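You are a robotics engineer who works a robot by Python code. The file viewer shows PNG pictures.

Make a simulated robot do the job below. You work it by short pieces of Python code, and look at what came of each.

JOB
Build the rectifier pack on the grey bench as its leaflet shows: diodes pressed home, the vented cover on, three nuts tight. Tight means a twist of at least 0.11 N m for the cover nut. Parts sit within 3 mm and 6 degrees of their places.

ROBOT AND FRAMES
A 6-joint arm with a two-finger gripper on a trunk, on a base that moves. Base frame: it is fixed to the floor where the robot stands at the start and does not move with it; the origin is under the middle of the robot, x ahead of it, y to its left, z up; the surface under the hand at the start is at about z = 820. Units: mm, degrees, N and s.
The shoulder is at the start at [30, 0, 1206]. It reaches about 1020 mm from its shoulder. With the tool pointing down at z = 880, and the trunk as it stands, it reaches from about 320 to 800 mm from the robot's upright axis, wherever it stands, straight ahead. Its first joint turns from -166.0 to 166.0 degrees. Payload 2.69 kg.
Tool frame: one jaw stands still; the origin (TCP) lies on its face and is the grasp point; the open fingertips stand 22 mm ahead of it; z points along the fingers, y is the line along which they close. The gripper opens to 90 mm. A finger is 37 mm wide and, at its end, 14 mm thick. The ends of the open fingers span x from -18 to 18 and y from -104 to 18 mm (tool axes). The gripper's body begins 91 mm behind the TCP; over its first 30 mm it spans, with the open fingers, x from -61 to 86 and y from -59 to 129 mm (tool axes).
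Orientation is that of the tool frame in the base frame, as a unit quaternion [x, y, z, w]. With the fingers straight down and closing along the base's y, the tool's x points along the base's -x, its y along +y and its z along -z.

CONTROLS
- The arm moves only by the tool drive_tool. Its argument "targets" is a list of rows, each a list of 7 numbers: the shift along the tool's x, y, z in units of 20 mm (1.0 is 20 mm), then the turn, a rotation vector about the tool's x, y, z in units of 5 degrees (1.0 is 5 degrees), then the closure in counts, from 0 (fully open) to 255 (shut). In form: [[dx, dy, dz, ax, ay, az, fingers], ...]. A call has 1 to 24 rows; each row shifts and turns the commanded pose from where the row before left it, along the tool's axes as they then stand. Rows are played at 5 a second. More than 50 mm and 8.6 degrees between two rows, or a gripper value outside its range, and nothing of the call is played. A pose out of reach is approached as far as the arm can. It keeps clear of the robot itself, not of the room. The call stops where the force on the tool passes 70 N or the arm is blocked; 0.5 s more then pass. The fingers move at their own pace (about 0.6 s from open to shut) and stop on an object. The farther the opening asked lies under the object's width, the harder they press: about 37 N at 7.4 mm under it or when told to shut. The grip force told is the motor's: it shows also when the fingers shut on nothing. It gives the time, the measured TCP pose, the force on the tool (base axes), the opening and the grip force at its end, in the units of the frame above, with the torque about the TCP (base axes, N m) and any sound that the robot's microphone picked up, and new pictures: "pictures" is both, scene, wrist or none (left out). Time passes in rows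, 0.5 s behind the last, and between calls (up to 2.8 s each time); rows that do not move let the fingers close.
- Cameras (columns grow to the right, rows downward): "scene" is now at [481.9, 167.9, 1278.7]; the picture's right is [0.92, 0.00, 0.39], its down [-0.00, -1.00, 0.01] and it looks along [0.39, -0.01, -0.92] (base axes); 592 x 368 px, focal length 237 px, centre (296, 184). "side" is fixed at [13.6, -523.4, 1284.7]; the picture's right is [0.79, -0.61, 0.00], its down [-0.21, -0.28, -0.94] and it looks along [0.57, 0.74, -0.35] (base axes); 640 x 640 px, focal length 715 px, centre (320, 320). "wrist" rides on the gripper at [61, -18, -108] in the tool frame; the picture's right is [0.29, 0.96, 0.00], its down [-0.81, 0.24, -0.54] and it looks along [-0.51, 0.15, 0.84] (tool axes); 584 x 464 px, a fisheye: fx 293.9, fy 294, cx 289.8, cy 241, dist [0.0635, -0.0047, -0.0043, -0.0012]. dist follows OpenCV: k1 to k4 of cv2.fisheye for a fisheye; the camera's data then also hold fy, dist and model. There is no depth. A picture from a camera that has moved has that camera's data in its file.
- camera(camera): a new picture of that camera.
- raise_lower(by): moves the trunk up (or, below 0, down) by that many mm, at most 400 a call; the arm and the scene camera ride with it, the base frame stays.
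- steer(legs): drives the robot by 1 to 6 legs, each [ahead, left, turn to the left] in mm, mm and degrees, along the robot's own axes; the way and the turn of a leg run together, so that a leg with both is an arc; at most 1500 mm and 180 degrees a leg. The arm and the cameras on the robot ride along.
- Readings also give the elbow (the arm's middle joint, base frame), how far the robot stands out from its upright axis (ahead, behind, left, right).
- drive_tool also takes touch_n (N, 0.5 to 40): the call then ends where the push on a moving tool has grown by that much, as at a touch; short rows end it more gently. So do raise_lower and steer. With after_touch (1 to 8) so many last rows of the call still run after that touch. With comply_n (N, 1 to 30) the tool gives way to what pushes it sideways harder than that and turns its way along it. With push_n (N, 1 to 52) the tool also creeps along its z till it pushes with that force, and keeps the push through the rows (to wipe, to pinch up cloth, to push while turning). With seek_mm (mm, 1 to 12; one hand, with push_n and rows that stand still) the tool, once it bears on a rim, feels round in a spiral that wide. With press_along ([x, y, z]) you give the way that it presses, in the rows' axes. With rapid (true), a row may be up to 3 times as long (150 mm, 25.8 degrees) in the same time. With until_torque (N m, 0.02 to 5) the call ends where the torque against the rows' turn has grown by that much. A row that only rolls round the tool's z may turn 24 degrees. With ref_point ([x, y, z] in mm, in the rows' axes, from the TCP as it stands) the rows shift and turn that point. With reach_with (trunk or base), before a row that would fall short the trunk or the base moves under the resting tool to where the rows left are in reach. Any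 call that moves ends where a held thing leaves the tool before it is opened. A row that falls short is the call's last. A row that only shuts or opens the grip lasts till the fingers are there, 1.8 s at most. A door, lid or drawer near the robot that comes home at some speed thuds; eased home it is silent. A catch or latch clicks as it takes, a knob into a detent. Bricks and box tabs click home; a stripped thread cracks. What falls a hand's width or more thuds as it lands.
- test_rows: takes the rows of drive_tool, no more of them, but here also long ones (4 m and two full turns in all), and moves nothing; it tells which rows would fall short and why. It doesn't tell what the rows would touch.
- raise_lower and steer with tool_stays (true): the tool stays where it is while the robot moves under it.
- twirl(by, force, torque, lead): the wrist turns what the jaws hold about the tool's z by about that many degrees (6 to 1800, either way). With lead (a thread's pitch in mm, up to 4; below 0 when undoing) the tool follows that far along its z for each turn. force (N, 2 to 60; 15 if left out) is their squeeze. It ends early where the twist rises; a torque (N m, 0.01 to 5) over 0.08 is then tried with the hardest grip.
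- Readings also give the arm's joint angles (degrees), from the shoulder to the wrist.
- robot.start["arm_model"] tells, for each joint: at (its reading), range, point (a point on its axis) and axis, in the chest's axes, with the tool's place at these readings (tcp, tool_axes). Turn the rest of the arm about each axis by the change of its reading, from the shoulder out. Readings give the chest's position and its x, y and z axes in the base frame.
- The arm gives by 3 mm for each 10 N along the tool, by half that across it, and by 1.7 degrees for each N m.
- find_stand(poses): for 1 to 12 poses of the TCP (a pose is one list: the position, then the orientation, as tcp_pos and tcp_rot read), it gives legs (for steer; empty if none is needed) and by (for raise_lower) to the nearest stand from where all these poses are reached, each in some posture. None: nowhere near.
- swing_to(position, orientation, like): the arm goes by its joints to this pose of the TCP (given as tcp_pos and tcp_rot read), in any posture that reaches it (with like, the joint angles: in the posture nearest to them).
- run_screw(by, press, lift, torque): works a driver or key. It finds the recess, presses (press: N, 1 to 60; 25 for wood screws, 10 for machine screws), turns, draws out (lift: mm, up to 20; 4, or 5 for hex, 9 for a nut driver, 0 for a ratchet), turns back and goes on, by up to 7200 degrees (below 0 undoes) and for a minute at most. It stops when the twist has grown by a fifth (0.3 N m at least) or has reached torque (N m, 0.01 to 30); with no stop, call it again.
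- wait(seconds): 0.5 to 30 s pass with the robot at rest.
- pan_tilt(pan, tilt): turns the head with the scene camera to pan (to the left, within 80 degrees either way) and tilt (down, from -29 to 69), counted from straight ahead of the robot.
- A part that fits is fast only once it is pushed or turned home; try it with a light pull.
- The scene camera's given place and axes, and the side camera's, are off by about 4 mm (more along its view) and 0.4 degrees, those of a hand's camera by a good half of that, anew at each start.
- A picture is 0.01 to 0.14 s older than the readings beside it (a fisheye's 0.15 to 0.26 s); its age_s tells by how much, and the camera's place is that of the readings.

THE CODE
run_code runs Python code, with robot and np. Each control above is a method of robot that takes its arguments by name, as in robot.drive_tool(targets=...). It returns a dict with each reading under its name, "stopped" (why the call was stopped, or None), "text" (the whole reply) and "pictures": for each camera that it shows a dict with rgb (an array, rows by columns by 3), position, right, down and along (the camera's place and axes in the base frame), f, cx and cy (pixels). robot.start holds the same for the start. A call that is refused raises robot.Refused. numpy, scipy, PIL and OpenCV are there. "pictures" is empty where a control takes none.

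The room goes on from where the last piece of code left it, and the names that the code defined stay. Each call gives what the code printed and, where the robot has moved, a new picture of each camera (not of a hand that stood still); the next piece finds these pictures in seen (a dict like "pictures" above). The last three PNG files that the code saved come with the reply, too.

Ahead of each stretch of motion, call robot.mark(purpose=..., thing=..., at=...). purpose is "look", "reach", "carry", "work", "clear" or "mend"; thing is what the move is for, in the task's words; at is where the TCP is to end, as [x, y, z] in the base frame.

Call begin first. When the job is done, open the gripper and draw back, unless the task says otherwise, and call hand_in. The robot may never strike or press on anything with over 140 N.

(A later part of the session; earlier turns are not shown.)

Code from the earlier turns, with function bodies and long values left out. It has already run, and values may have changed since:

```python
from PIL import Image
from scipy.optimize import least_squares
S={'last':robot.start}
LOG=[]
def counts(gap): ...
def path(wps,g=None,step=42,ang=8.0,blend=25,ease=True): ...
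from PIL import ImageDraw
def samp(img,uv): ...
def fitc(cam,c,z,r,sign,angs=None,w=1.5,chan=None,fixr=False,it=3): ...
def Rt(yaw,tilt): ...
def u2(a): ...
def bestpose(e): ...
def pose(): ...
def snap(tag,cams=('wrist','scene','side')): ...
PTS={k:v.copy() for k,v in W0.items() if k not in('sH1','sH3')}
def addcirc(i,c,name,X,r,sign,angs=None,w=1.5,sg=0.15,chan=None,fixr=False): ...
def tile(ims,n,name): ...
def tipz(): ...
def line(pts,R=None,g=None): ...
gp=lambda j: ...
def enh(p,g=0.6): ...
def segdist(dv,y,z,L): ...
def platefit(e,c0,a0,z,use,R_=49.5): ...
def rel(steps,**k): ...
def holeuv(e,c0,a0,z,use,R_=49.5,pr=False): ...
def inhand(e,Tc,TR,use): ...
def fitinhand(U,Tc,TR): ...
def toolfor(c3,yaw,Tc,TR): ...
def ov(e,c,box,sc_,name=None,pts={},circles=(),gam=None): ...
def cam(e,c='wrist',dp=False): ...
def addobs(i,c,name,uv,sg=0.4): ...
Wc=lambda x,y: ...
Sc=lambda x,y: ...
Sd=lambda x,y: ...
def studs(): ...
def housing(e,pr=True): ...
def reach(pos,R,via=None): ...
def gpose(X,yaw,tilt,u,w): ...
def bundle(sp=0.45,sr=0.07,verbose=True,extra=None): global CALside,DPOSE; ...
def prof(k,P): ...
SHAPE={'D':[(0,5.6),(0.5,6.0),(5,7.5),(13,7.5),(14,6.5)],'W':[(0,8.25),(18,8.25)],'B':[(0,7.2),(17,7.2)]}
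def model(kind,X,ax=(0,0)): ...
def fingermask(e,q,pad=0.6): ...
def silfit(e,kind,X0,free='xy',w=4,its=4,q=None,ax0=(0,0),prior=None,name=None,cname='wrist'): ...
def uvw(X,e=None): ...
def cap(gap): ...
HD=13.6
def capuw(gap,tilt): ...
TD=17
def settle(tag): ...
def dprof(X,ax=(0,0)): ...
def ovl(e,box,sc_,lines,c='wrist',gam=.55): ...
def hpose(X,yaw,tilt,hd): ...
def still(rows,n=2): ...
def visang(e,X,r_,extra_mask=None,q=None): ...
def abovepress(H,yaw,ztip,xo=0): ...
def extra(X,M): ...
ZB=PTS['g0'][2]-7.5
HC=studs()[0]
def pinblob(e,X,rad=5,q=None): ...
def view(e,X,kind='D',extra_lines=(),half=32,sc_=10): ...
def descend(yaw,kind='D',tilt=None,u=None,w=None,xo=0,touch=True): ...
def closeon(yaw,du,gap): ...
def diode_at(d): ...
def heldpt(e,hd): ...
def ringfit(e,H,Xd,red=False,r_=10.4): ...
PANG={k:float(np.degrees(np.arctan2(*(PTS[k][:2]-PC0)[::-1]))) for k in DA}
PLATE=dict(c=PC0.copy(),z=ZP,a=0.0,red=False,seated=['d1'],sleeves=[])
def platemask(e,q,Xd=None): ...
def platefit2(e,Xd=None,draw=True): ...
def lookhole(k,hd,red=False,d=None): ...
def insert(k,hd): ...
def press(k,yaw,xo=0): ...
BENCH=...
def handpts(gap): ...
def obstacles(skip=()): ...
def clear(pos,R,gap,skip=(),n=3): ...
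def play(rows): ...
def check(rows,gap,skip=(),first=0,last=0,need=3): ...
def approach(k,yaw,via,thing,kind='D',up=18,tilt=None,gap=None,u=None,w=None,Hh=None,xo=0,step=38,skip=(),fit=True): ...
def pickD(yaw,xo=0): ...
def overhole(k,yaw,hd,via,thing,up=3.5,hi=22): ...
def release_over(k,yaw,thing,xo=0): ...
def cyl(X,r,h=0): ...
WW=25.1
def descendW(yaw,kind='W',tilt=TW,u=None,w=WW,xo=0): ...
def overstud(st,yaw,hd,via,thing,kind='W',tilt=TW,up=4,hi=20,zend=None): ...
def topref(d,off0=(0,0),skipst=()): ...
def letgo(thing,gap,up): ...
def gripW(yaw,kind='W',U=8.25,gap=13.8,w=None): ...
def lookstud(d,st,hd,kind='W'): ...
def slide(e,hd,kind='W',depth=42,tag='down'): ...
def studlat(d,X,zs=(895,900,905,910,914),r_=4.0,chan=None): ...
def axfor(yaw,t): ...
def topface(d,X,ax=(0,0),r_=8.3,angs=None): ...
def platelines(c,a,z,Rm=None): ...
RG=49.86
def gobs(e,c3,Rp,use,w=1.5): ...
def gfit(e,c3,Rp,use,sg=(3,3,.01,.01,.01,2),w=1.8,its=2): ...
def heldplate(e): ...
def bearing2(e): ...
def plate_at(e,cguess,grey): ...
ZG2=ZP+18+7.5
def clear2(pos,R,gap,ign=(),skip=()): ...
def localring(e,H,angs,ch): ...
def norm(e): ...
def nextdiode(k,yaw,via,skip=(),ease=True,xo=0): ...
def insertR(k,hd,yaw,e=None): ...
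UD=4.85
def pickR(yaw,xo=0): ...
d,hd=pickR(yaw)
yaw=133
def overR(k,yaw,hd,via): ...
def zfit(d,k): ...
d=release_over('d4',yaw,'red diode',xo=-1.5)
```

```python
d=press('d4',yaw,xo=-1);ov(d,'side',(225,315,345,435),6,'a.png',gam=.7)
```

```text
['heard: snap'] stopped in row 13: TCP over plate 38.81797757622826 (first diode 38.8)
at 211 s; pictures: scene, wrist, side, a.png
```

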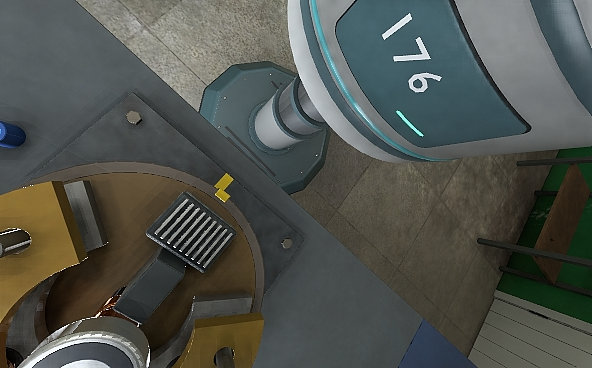

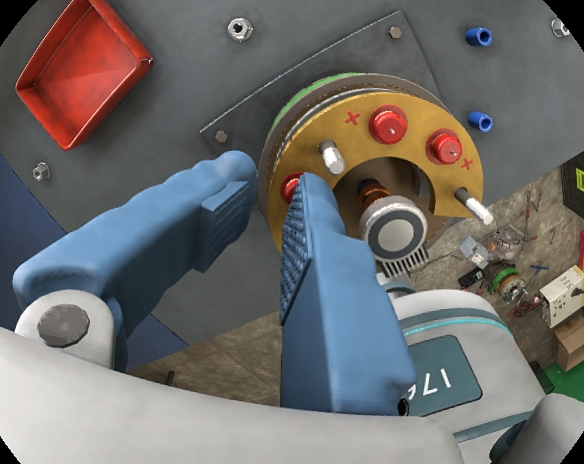

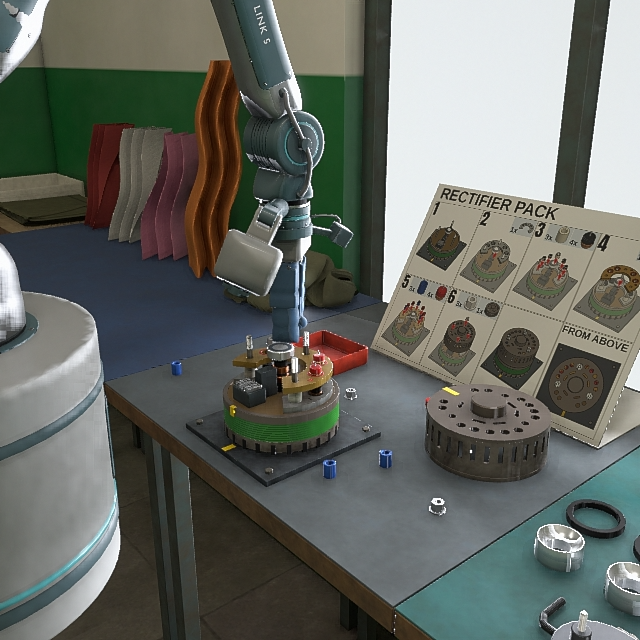

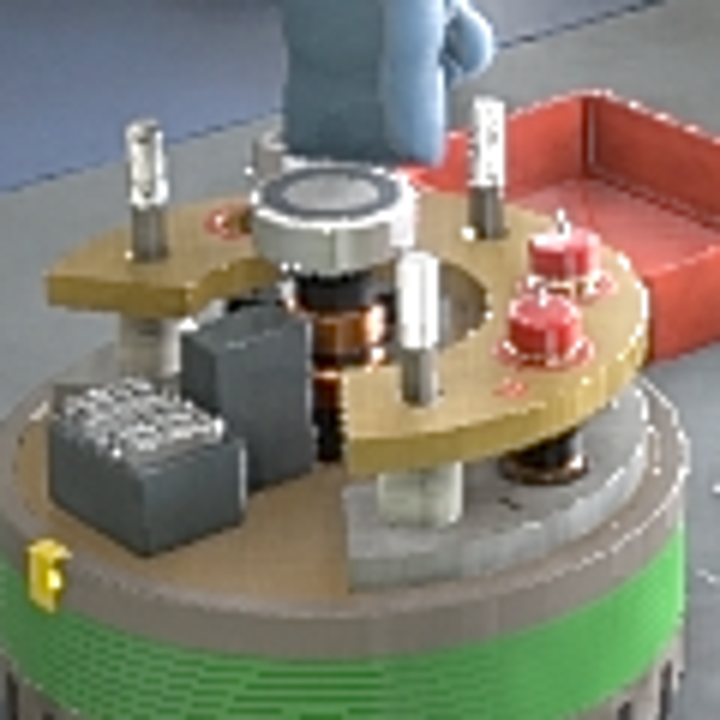

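```python
PLATE['seated']=['d1','d2','d4'];S['more']['d4']=(HC+50*u2(PANG['d4'])[:2],7.6,ZG2,ZG2+8.6)
yaw=148
d=nextdiode('R3',yaw,lambda p,R,pg,Rg:[(p+[0,1,34],R),(np.array([625,150,980.]),Rt(143,11)),(pg+[-6,4,100],Rg)],ease=False)
```

```text
[(9.0, 'SF'), (16.9, 'SF'), (20.1, 'SF'), (48.8, 'SF'), (71.3, 'gp10'), (77.3, 'cover'), (52.9, 'cover'), (24.7, 'cover'), (17.9, 'cover'), (17.9, 'cover'), (17.9, 'cover'), (17.9, 'cover')]
rows 12 least clearance (7.8, 'SF', 0) every row is in reach
None []
fit [689.59  95.19 830.88   0.     0.  ] n 38 med 0.25
offset from plan [-0.72  2.03  0.13] pin [1.9  0.21 0.  ]
at 214 s; pictures: scene, wrist, side, a.png
```

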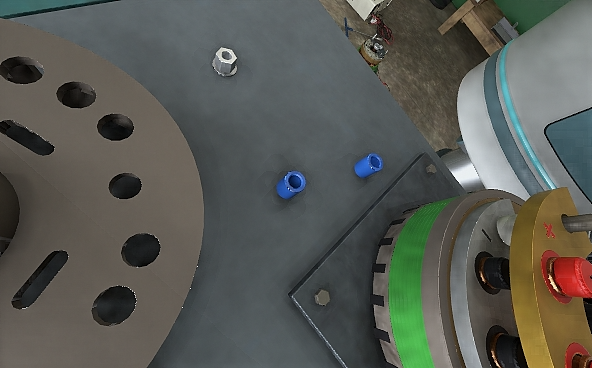

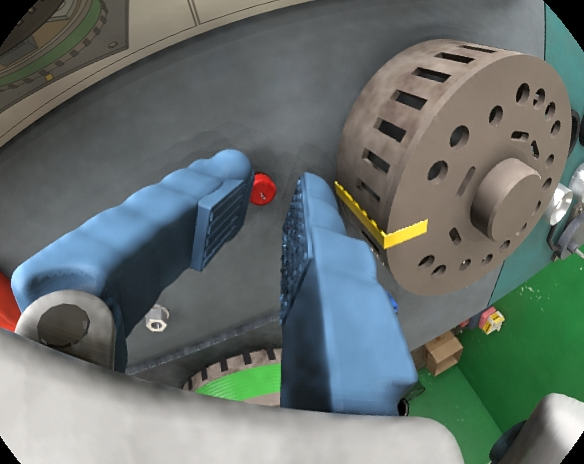

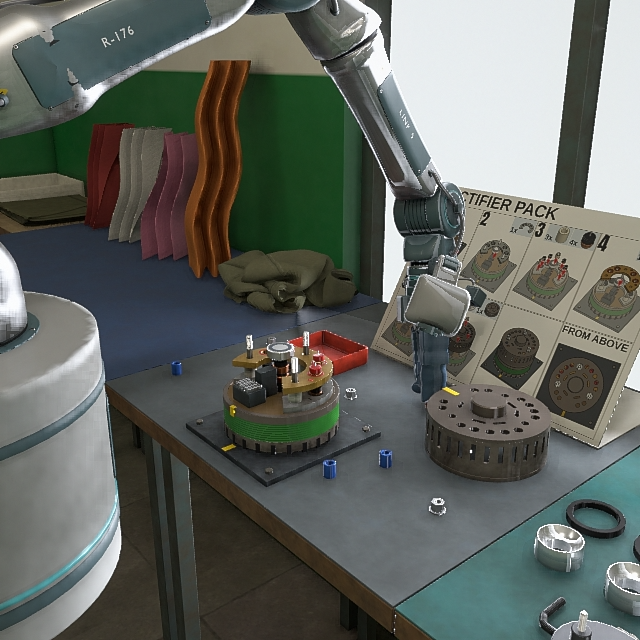

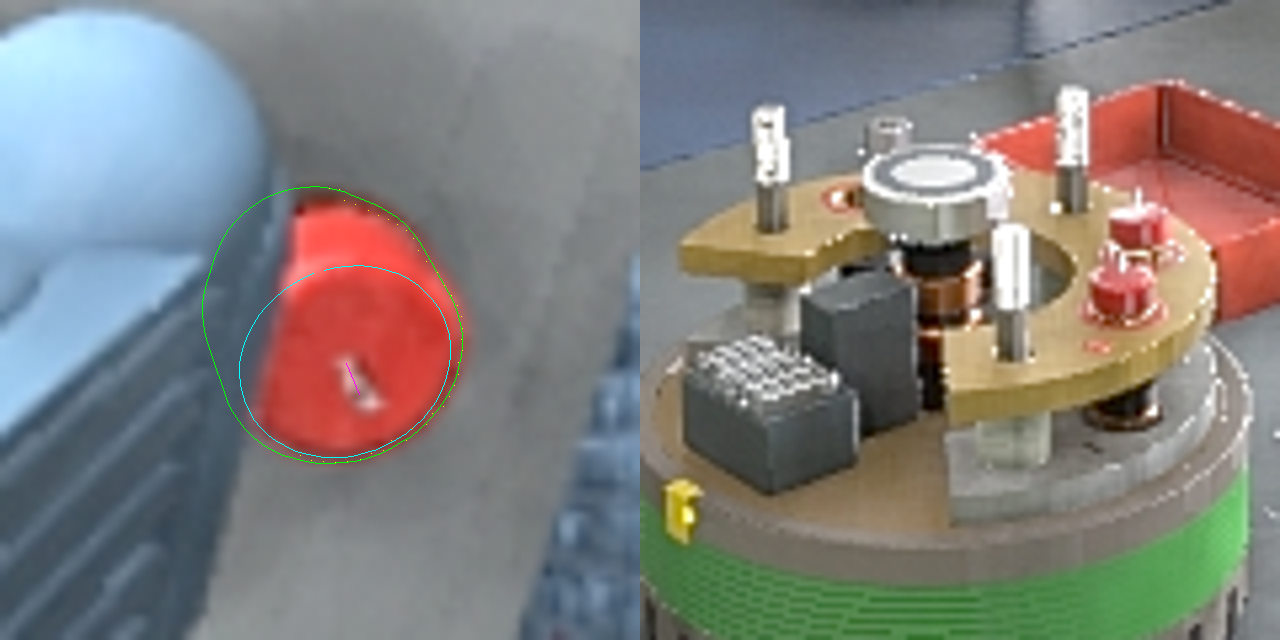

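```python
S['v']=S['v']-0.35*u2(yaw-90)
def pickR(yaw,xo=0):
    d=descend(yaw,xo=xo);X0=np.r_[S['v'][:2],ZB+HD];v=silfit(d,'D',X0,w=3)[:3];v=silfit(d,'D',v,w=2)[:3];im1=S['im'];hx=uvw(v);hp=uvw(pinblob(d,v,rad=4)[0]);print('before closing',hx,'pin',hp);du=hx[1]-UD+0.05
    if abs(du)>2.3: im1.save('a.png');raise RuntimeError('check')
    d=closeon(yaw,max(du,0),11.6);hd=np.array([hx[0],4.85,11.6]);v=silfit(d,'D',heldpt(d,hd),w=1.6,prior=[.7,.7,1,1,1])[:3];print('in hand',uvw(v),'pin',uvw(pinblob(d,v,rad=4)[0]));hd=(hd+uvw(v))/2
    tile([im1,view(d,heldpt(d,hd))],2,'a.png');return d,hd
d,hd=pickR(yaw);print(hd)
```

```text
stopped in row 7: th [-0.6, -0.6, 1.8] [0.04, 0.0, 0.03] dz 0.6194656129517853
fit [689.37  94.92 830.88   0.     0.  ] n 48 med 0.39
fit [689.37  94.92 830.88   0.     0.  ] n 48 med 0.4
before closing [ 0.23  4.6  12.11] pin [ 1.96  5.97 12.11]
gap 14.5 grip 13.1 [0.5, 0.0, 0.3] None
fit [690.43  95.18 832.02   0.     0.  ] n 34 med 0.54
in hand [ 1.34  5.67 11.6 ] pin [ 2.57  5.44 11.6 ]
[ 0.79  5.26 11.6 ]
at 217 s; pictures: scene, wrist, side, a.png
```

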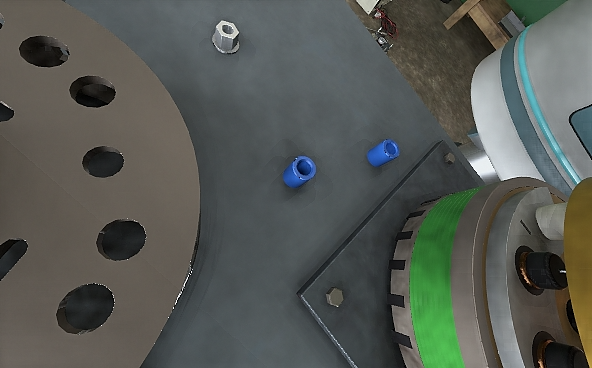

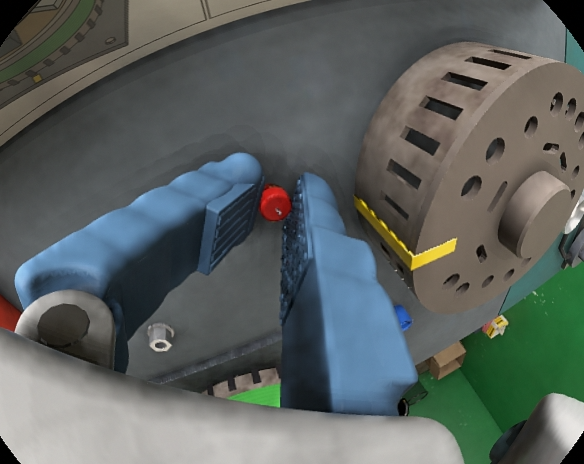

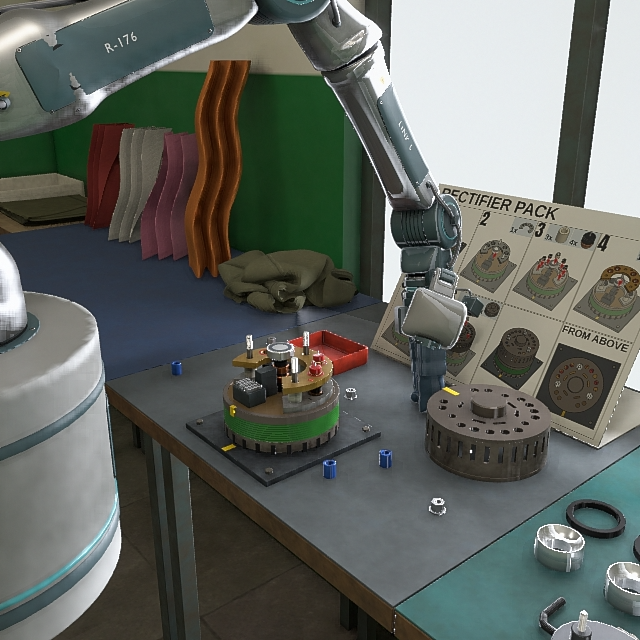

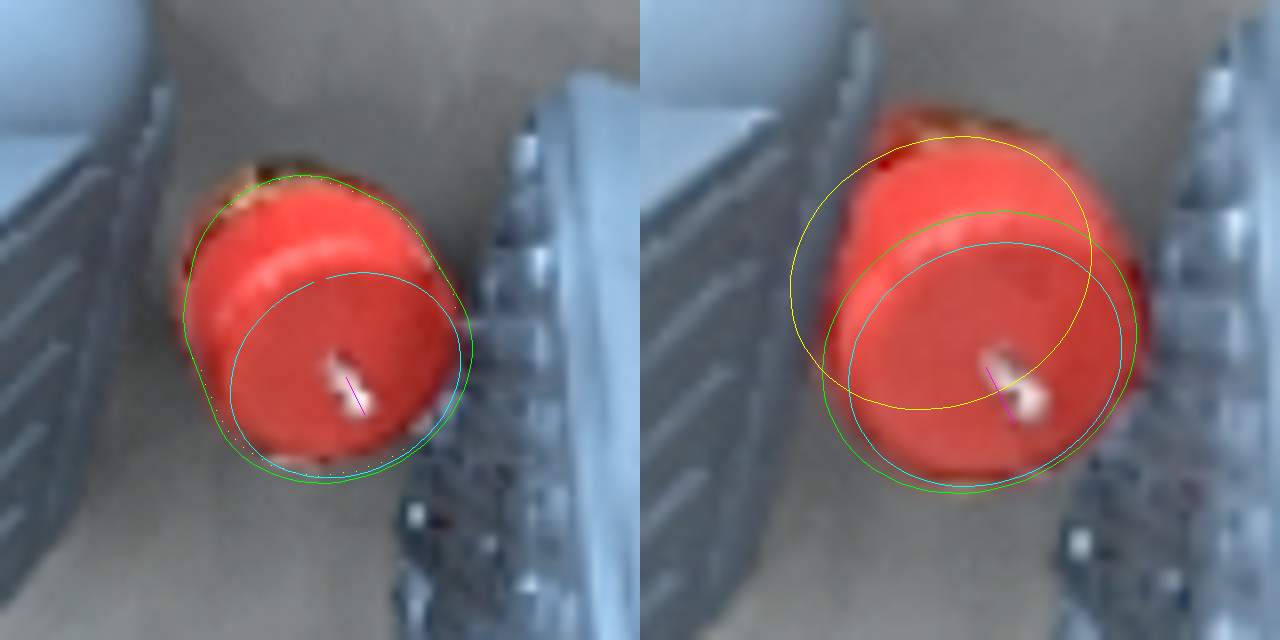

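```python
gs=[e_ for e_ in LOG if e_['tag']=='grip'][-4:]
ims=[]
for e_ in gs:
    I=Image.fromarray(enh(e_['wrist'],.7)).crop((252,176,300,232)).resize((576,672),Image.LANCZOS);D_=ImageDraw.Draw(I)
    for t in range(0,672,48):D_.line([(0,t),(12,t)],fill='white');D_.line([(t,0),(t,12)],fill='white')
    ims.append(I)
tile(ims,2,'a.png')
```

```text
at 217 s; pictures: a.png
```

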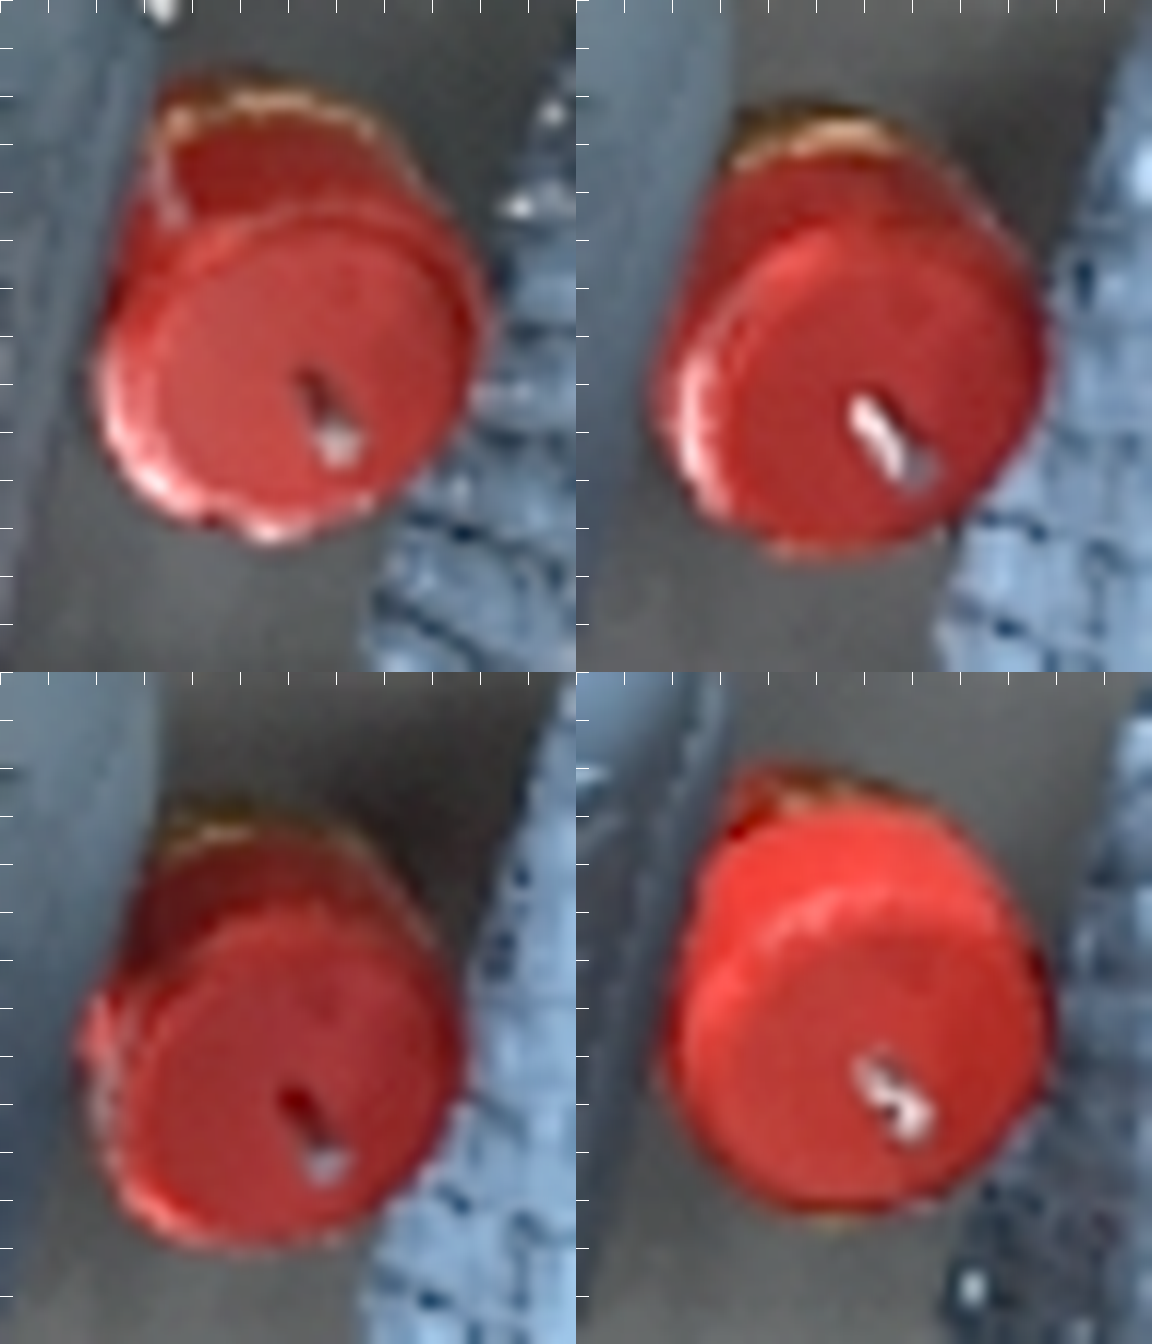

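```python
hd=np.array([1.5,4.85,11.6]);del BENCH['R3'];p,R=pose();yaw=164
d=overR('d5',yaw,hd,lambda pg,Rg:[(p+[-2,2,62],R),(np.array([630,135,978.]),Rt(155,TD)),(np.array([520,200,986.]),Rg)])
H=zfit(d,'d5')
```

```text
rows 13 least clearance (3.5, 'SL', 9) every row is in reach
None 14.5 [-9.8, 34.1, 0.0, 130.0, -34.2, 27.9, -122.6]
fit [499.92 215.19 929.71   0.     0.  ] n 32 med 0.5
in hand: outline [ 1.1  5.1 11.6] pin [ 2.01  4.92 11.6 ]
plate [-0.83 -2.22] yaw 0.45 {'d1': 23, 'd2': 24, 'd4': 35, 'd5': 15} res 0.09
hole - diode [-1.73 -0.82] height 3.885688205457086
local ring - diode [-1.92 -1.02] (np.float64(0.10147246468465276), 32)
z err 0.5 ring r 10.43 hole - diode [-1.54 -0.7 ] height 3.39
at 221 s; pictures: scene, wrist, side, a.png
```

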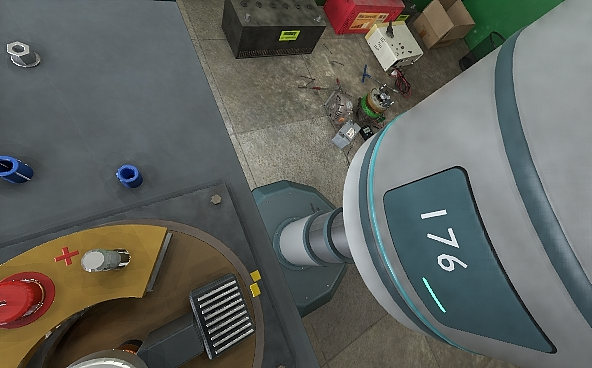

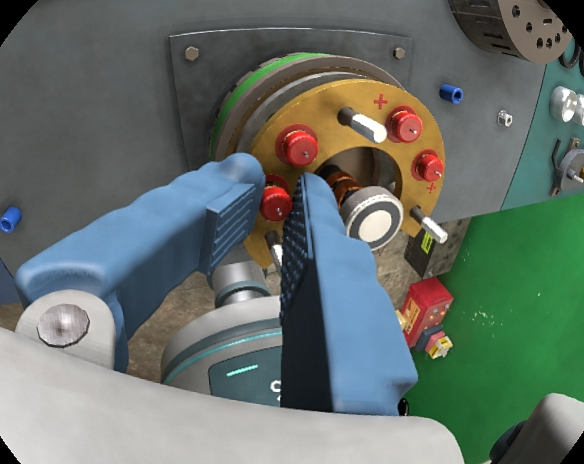

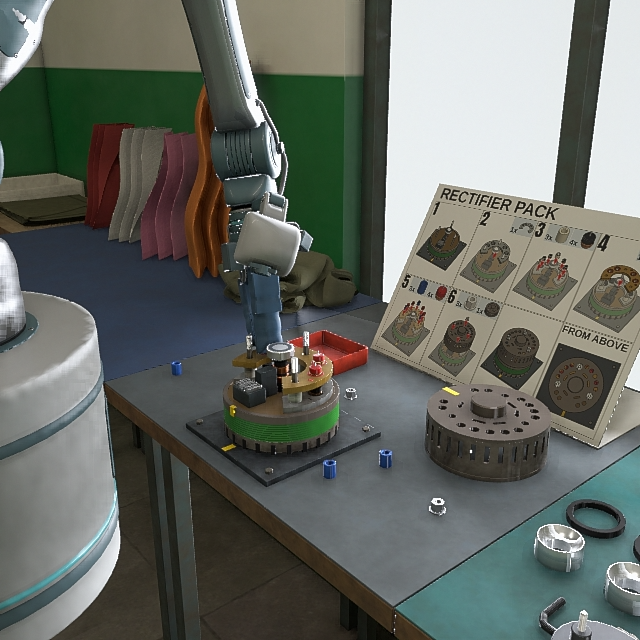

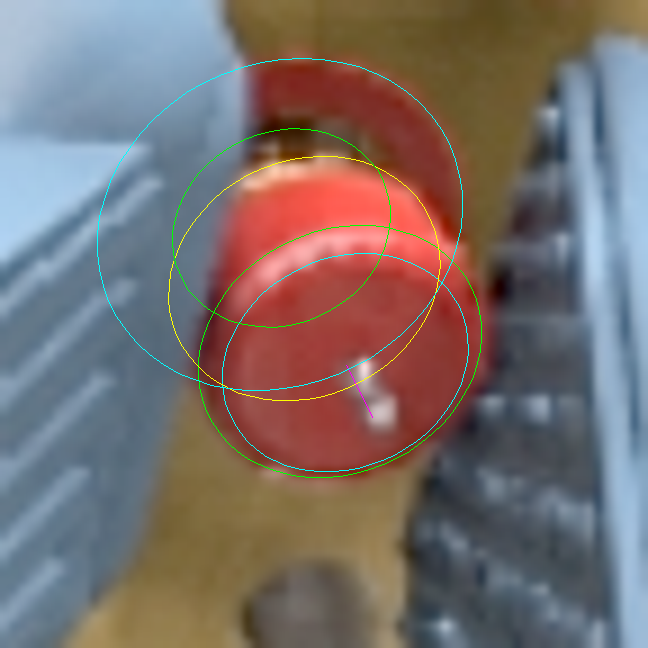

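```python
d=insertR('d5',hd,yaw,e=(-1.65,-0.65))
```

```text
stopped in row 4:  [1.0, 1.8, 0.8] 14.5
fit [498.43 215.7  928.59   0.     0.  ] n 32 med 0.31
in hand: outline [ 1.23  5.14 11.6 ] pin [ 2.45  5.34 11.6 ]
plate [-1.25 -0.83] yaw 0.13 {'d1': 32, 'd2': 28, 'd4': 39, 'd5': 15} res 0.1
hole - diode [-0.32 -0.  ] height 2.7613553795532653
went down 1.1243328259038208
local ring - diode [0.   0.27] (np.float64(0.19914699645398848), 32)
at 222 s; pictures: scene, wrist, side, a.png
```

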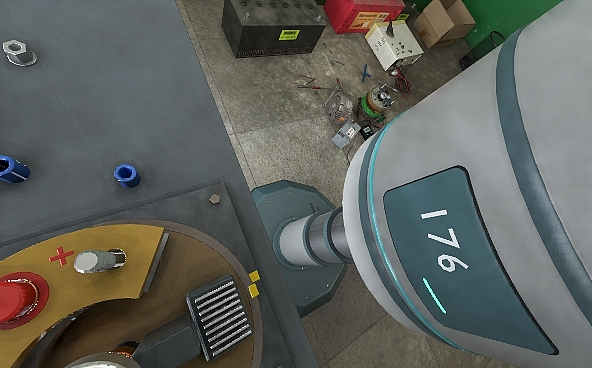

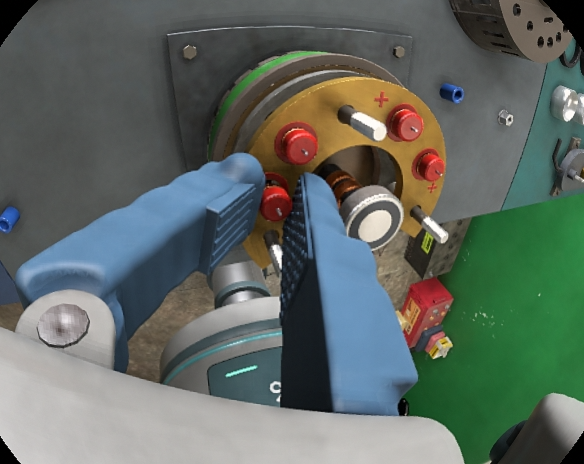

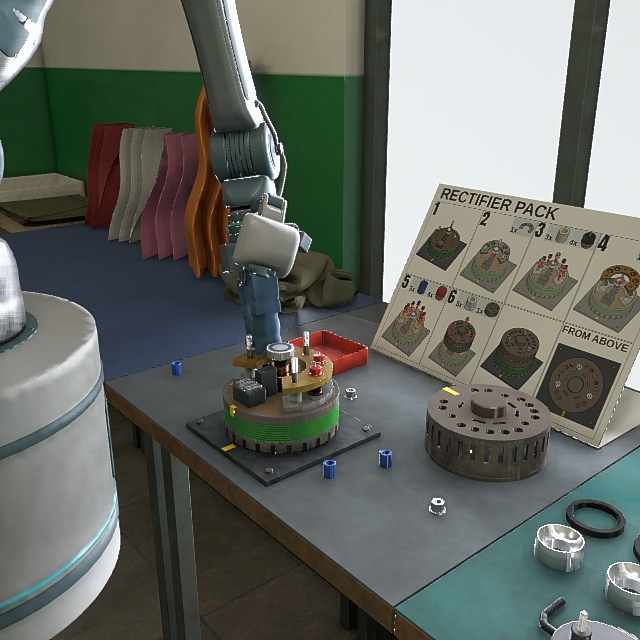

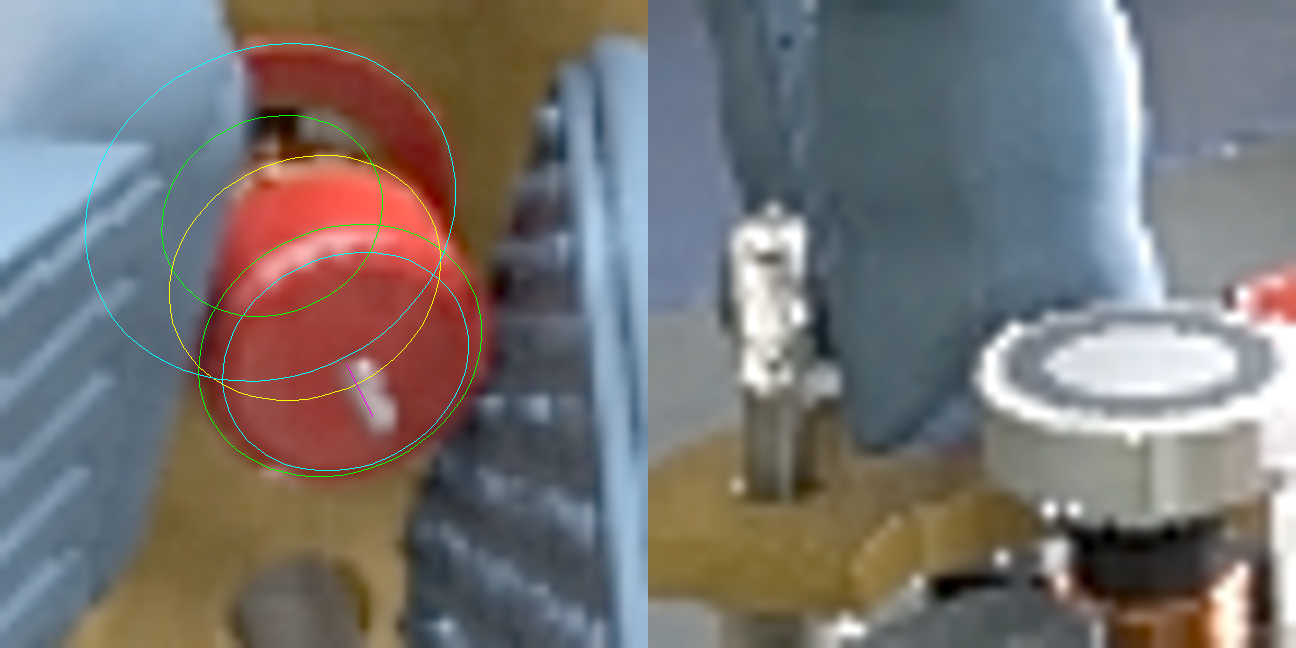

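```python
d=release_over('d5',yaw,'red diode',xo=1.5)
```

```text
plate [-0.24  0.85] yaw 0.22 {'d1': 38, 'd2': 38, 'd4': 37, 'd5': 26} res 0.16
hole in hand frame [-1.82 -3.08 47.61] [-1.9, 28.3, 0.0, 134.1, -1.6, 17.3, -160.5] None
at 224 s; pictures: scene, wrist, side, a.png
```

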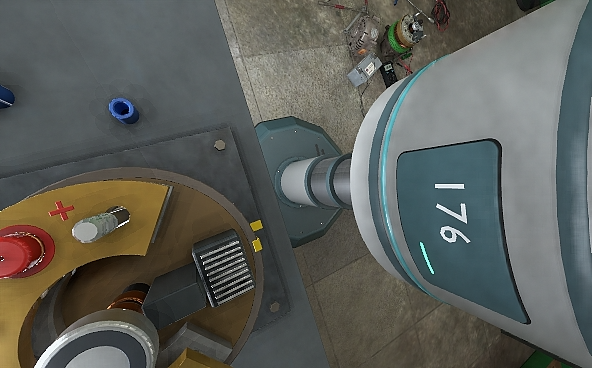

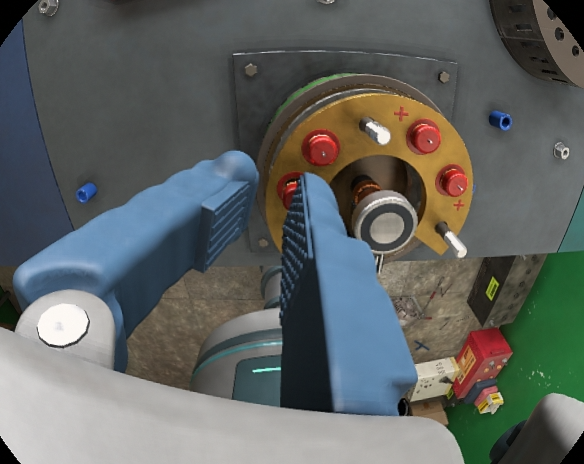

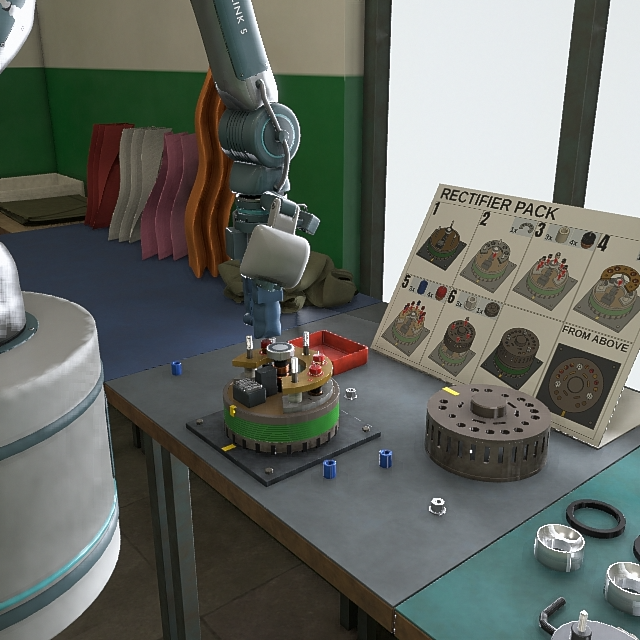

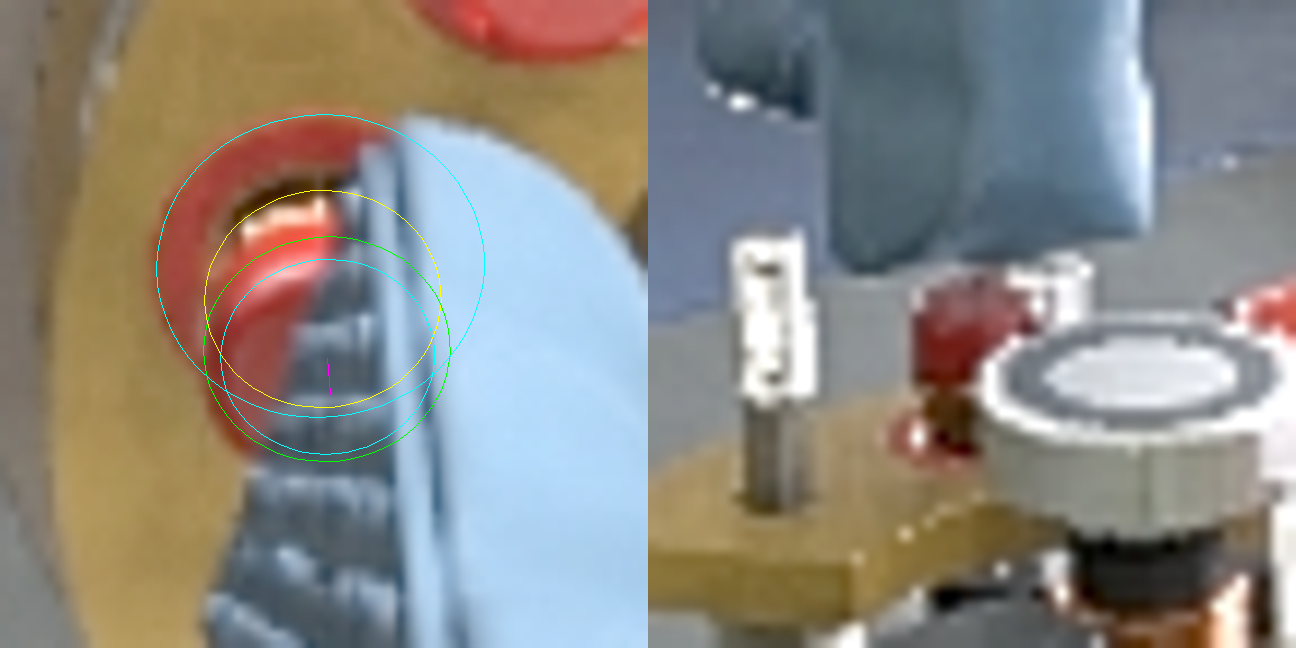

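```python
d=press('d5',yaw,xo=1.5);ov(d,'side',(225,315,345,435),6,'a.png',gam=.7)
PLATE['seated']=['d1','d2','d4','d5'];S['more']['d5']=(HC+50*u2(PANG['d5'])[:2],7.6,ZG2,ZG2+8.6)
for k in ('B1','B2','B3'):
    print(k,[(y_,*clear(*hpose(np.r_[PTS[k][:2],ZB],y_,10.5,(0,8,WW)),21,[k],1)[0]) for y_ in range(15,181,15)])
for st in ('SL','SF','SR'):
    print(st,[(y_,*min(clear(*hpose(np.r_[PTS[st][:2],ZG2+hb],y_,10.5,(0,7,WW)),21,[st],1)[0] for hb in (32,22,14))) for y_ in range(15,181,15)])
eB=[e_ for e_ in LOG if e_['tag']=='touchGold'][0]
for Hh,r_ in ((17,7.2),(17,7.5),(16,7.5),(18,7.5),(17,7),(16,7)):
    SHAPE['B']=[(0,r_-.6),(.6,r_),(Hh-.6,r_),(Hh,r_-.6)];print(Hh,r_,end=' ');v=silfit(eB,'B',np.r_[PTS['B3'][:2],ZB+Hh],w=6,cname='scene');
    if (Hh,r_)==(17,7.2):S['im'].save('b.png')
```

```text
['heard: snap'] stopped in row 13: TCP over plate 39.11139952507381 (first diode 38.8)
B1 [(15, -5.4, 'bearing'), (30, -1.6, 'bearing'), (45, 10.3, 'brush2'), (60, 18.7, 'B2'), (75, 19.4, 'B2'), (90, 18.5, 'B2'), (105, 18.0, 'housing'), (120, 6.7, 'housing'), (135, -6.6, 'housing'), (150, -14.6, 'gp3'), (165, -15.7, 'gp2'), (180, -15.5, 'gp1')]
B2 [(15, 9.1, 'd1'), (30, 1.4, 'bearing'), (45, -3.9, 'bearing'), (60, -1.8, 'cover'), (75, -1.4, 'cover'), (90, -1.3, 'cover'), (105, 5.4, 'cover'), (120, 18.6, 'cover'), (135, 31.9, 'cover'), (150, 29.5, 'gp6'), (165, 18.9, 'gp5'), (180, 12.1, 'housing')]
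B3 [(15, 107.9, 'housing'), (30, 110.6, 'housing'), (45, 105.9, 'gp22'), (60, 97.9, 'gp21'), (75, 99.4, 'gp20'), (90, 109.1, 'gp20'), (105, 115.4, 'gp20'), (120, 118.9, 'tray2'), (135, 117.8, 'tray2'), (150, 107.9, 'gp23'), (165, 80.1, 'gp23'), (180, 63.8, 'gp22')]
SL [(15, -5.5, 'bearing'), (30, -5.5, 'bearing'), (45, -5.5, 'bearing'), (60, -1.6, 'bearing'), (75, 2.4, 'bearing'), (90, 6.7, 'd5'), (105, 6.7, 'd5'), (120, 6.7, 'd5'), (135, 6.8, 'd5'), (150, 4.2, 'bearing'), (165, 1.7, 'bearing'), (180, 4.1, 'bearing')]
SF [(15, 6.9, 'd2'), (30, 7.0, 'd2'), (45, 7.2, 'd4'), (60, 2.6, 'bearing'), (75, 2.1, 'bearing'), (90, 5.6, 'bearing'), (105, 6.8, 'd4'), (120, 4.7, 'bearing'), (135, 1.7, 'bearing'), (150, 3.7, 'bearing'), (165, 6.7, 'd4'), (180, 6.7, 'd4')]
SR [(15, 1.8, 'bearing'), (30, 3.1, 'bearing'), (45, 8.0, 'd1'), (60, 6.7, 'd1'), (75, 6.9, 'd1'), (90, 7.0, 'd1'), (105, 3.8, 'bearing'), (120, -0.9, 'bearing'), (135, -5.5, 'bearing'), (150, -5.5, 'bearing'), (165, -5.5, 'bearing'), (180, -5.5, 'bearing')]
17 7.2 fit [466.02 422.03 834.28   0.     0.  ] n 90 med 0.49
17 7.5 fit [465.71 421.77 834.28   0.     0.  ] n 99 med 0.21
16 7.5 fit [465.71 421.79 833.28   0.     0.  ] n 90 med 0.22
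18 7.5 fit [465.81 421.8  835.28   0.     0.  ] n 102 med 0.2
17 7 fit [466.51 422.07 834.28   0.     0.  ] n 90 med 0.69
16 7 fit [466.35 421.77 833.28   0.     0.  ] n 82 med 0.48
at 227 s; pictures: scene, wrist, side, a.png, b.png
```

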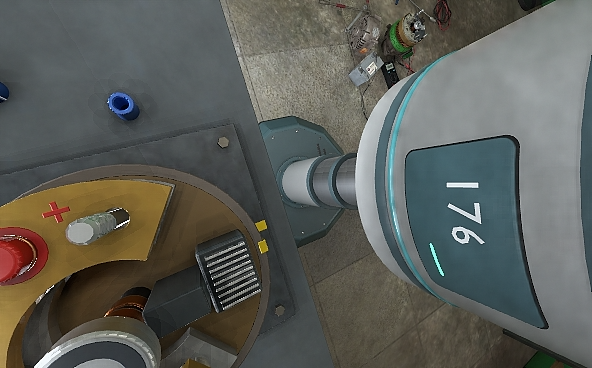

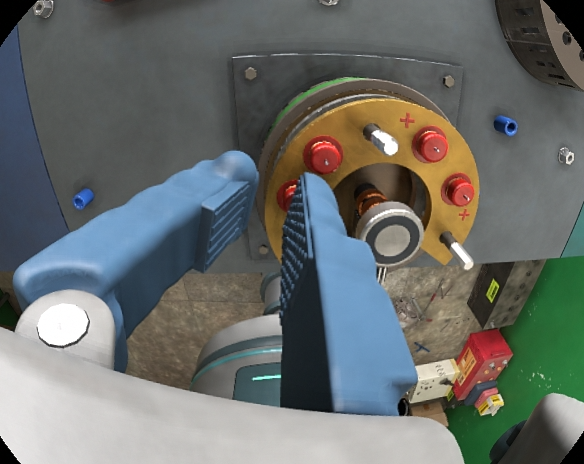

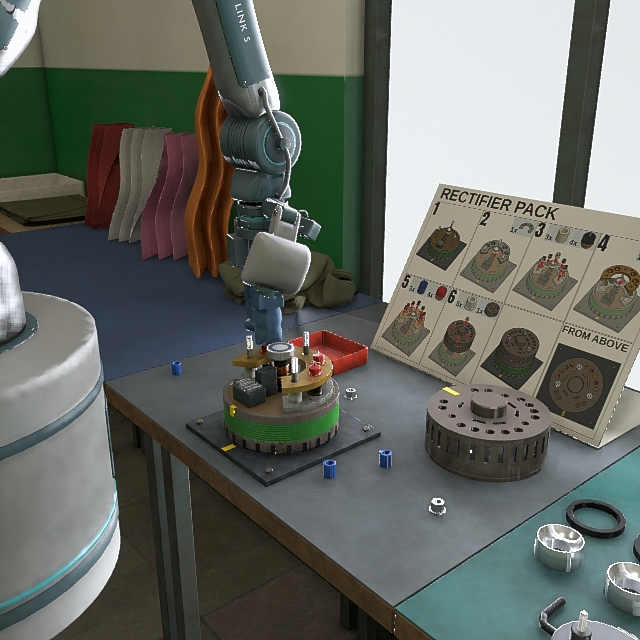

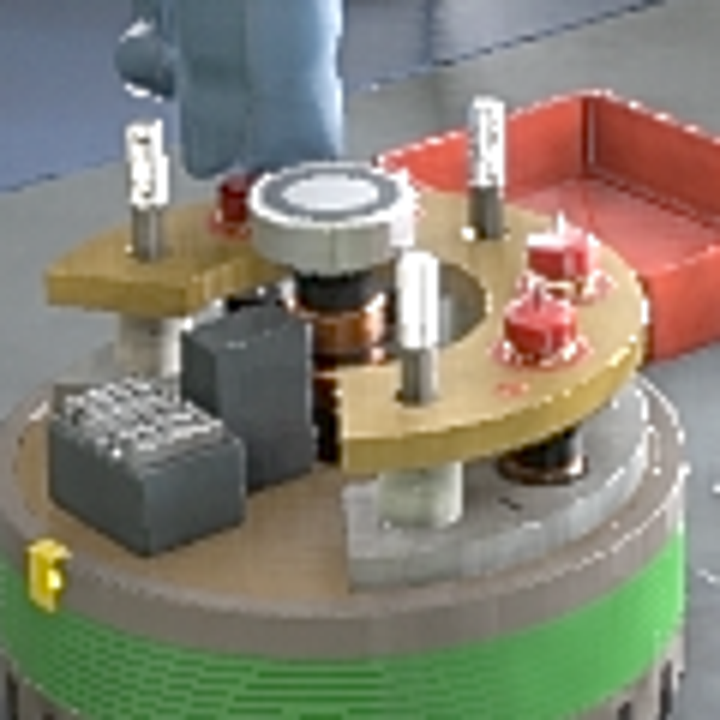

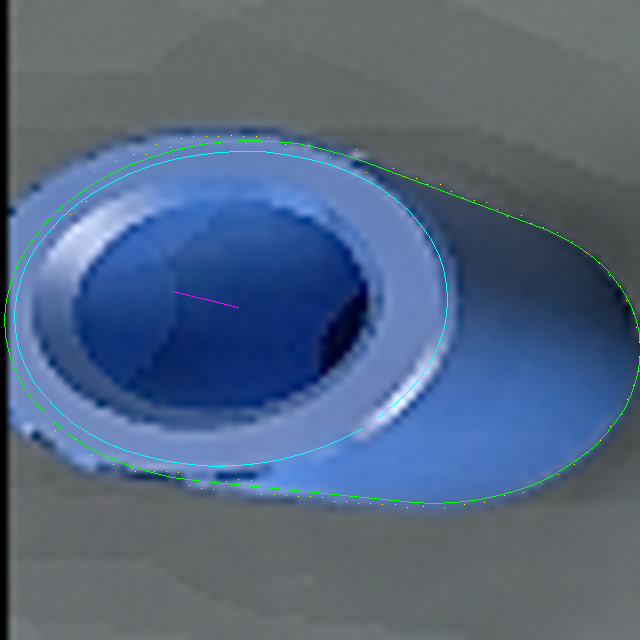

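```python
SHAPE['B']=[(0,7.0),(.5,7.5),(17.1,7.5),(17.6,7.0)];TB=8.5;UB=7.3;GB=21.5;HB=17.6
p,R=pose();yaw=138
pg,Rg=hpose(np.r_[PTS['B3'][:2],ZB],yaw,TB,(0,UB+1.3,WW))
via=[(p+[0,2,30],R),(np.array([478,330,965.]),Rt(148,6)),(pg+[0,-6,80],Rg)]
rows=path(via+[(pg+[0,0,52],Rg),(pg+[0,0,24],Rg)],counts(GB),step=38,blend=22)
print([clear(*x,GB,['B3'],1)[0] for x in play(rows)])
d=approach('B3',yaw,via,'blue sleeve',kind='B',up=24,tilt=TB,gap=GB,u=UB+1.3,w=WW)
im0=S['im']
assert np.linalg.norm(S['v'][:2]-PTS['B3'][:2])<3.5
d=descendW(yaw,kind='B',tilt=TB,u=UB+1.0)
tile([im0,S['im']],2,'a.png')
```

```text
[(8.5, 'SL'), (24.0, 'SL'), (46.3, 'gp20'), (69.6, 'gp20'), (96.3, 'gp21'), (122.3, 'housing'), (145.1, 'housing'), (143.3, 'gp23'), (137.9, 'tray2')]
rows 11 least clearance (7.4, 'SL', 0) every row is in reach
fit [465.26 422.73 834.88   0.     0.  ] n 56 med 0.19
offset from plan [ 3.08  2.38 -0.16]
stopped in row 9: th [1.5, 0.1, 1.5] [0.01, -0.02, -0.01] dz 0.31946561295183074
fit [465.33 422.37 834.88   0.     0.  ] n 66 med 0.21
before closing [-1.21  7.82  7.3 ]
at 232 s; pictures: scene, wrist, side, a.png
```

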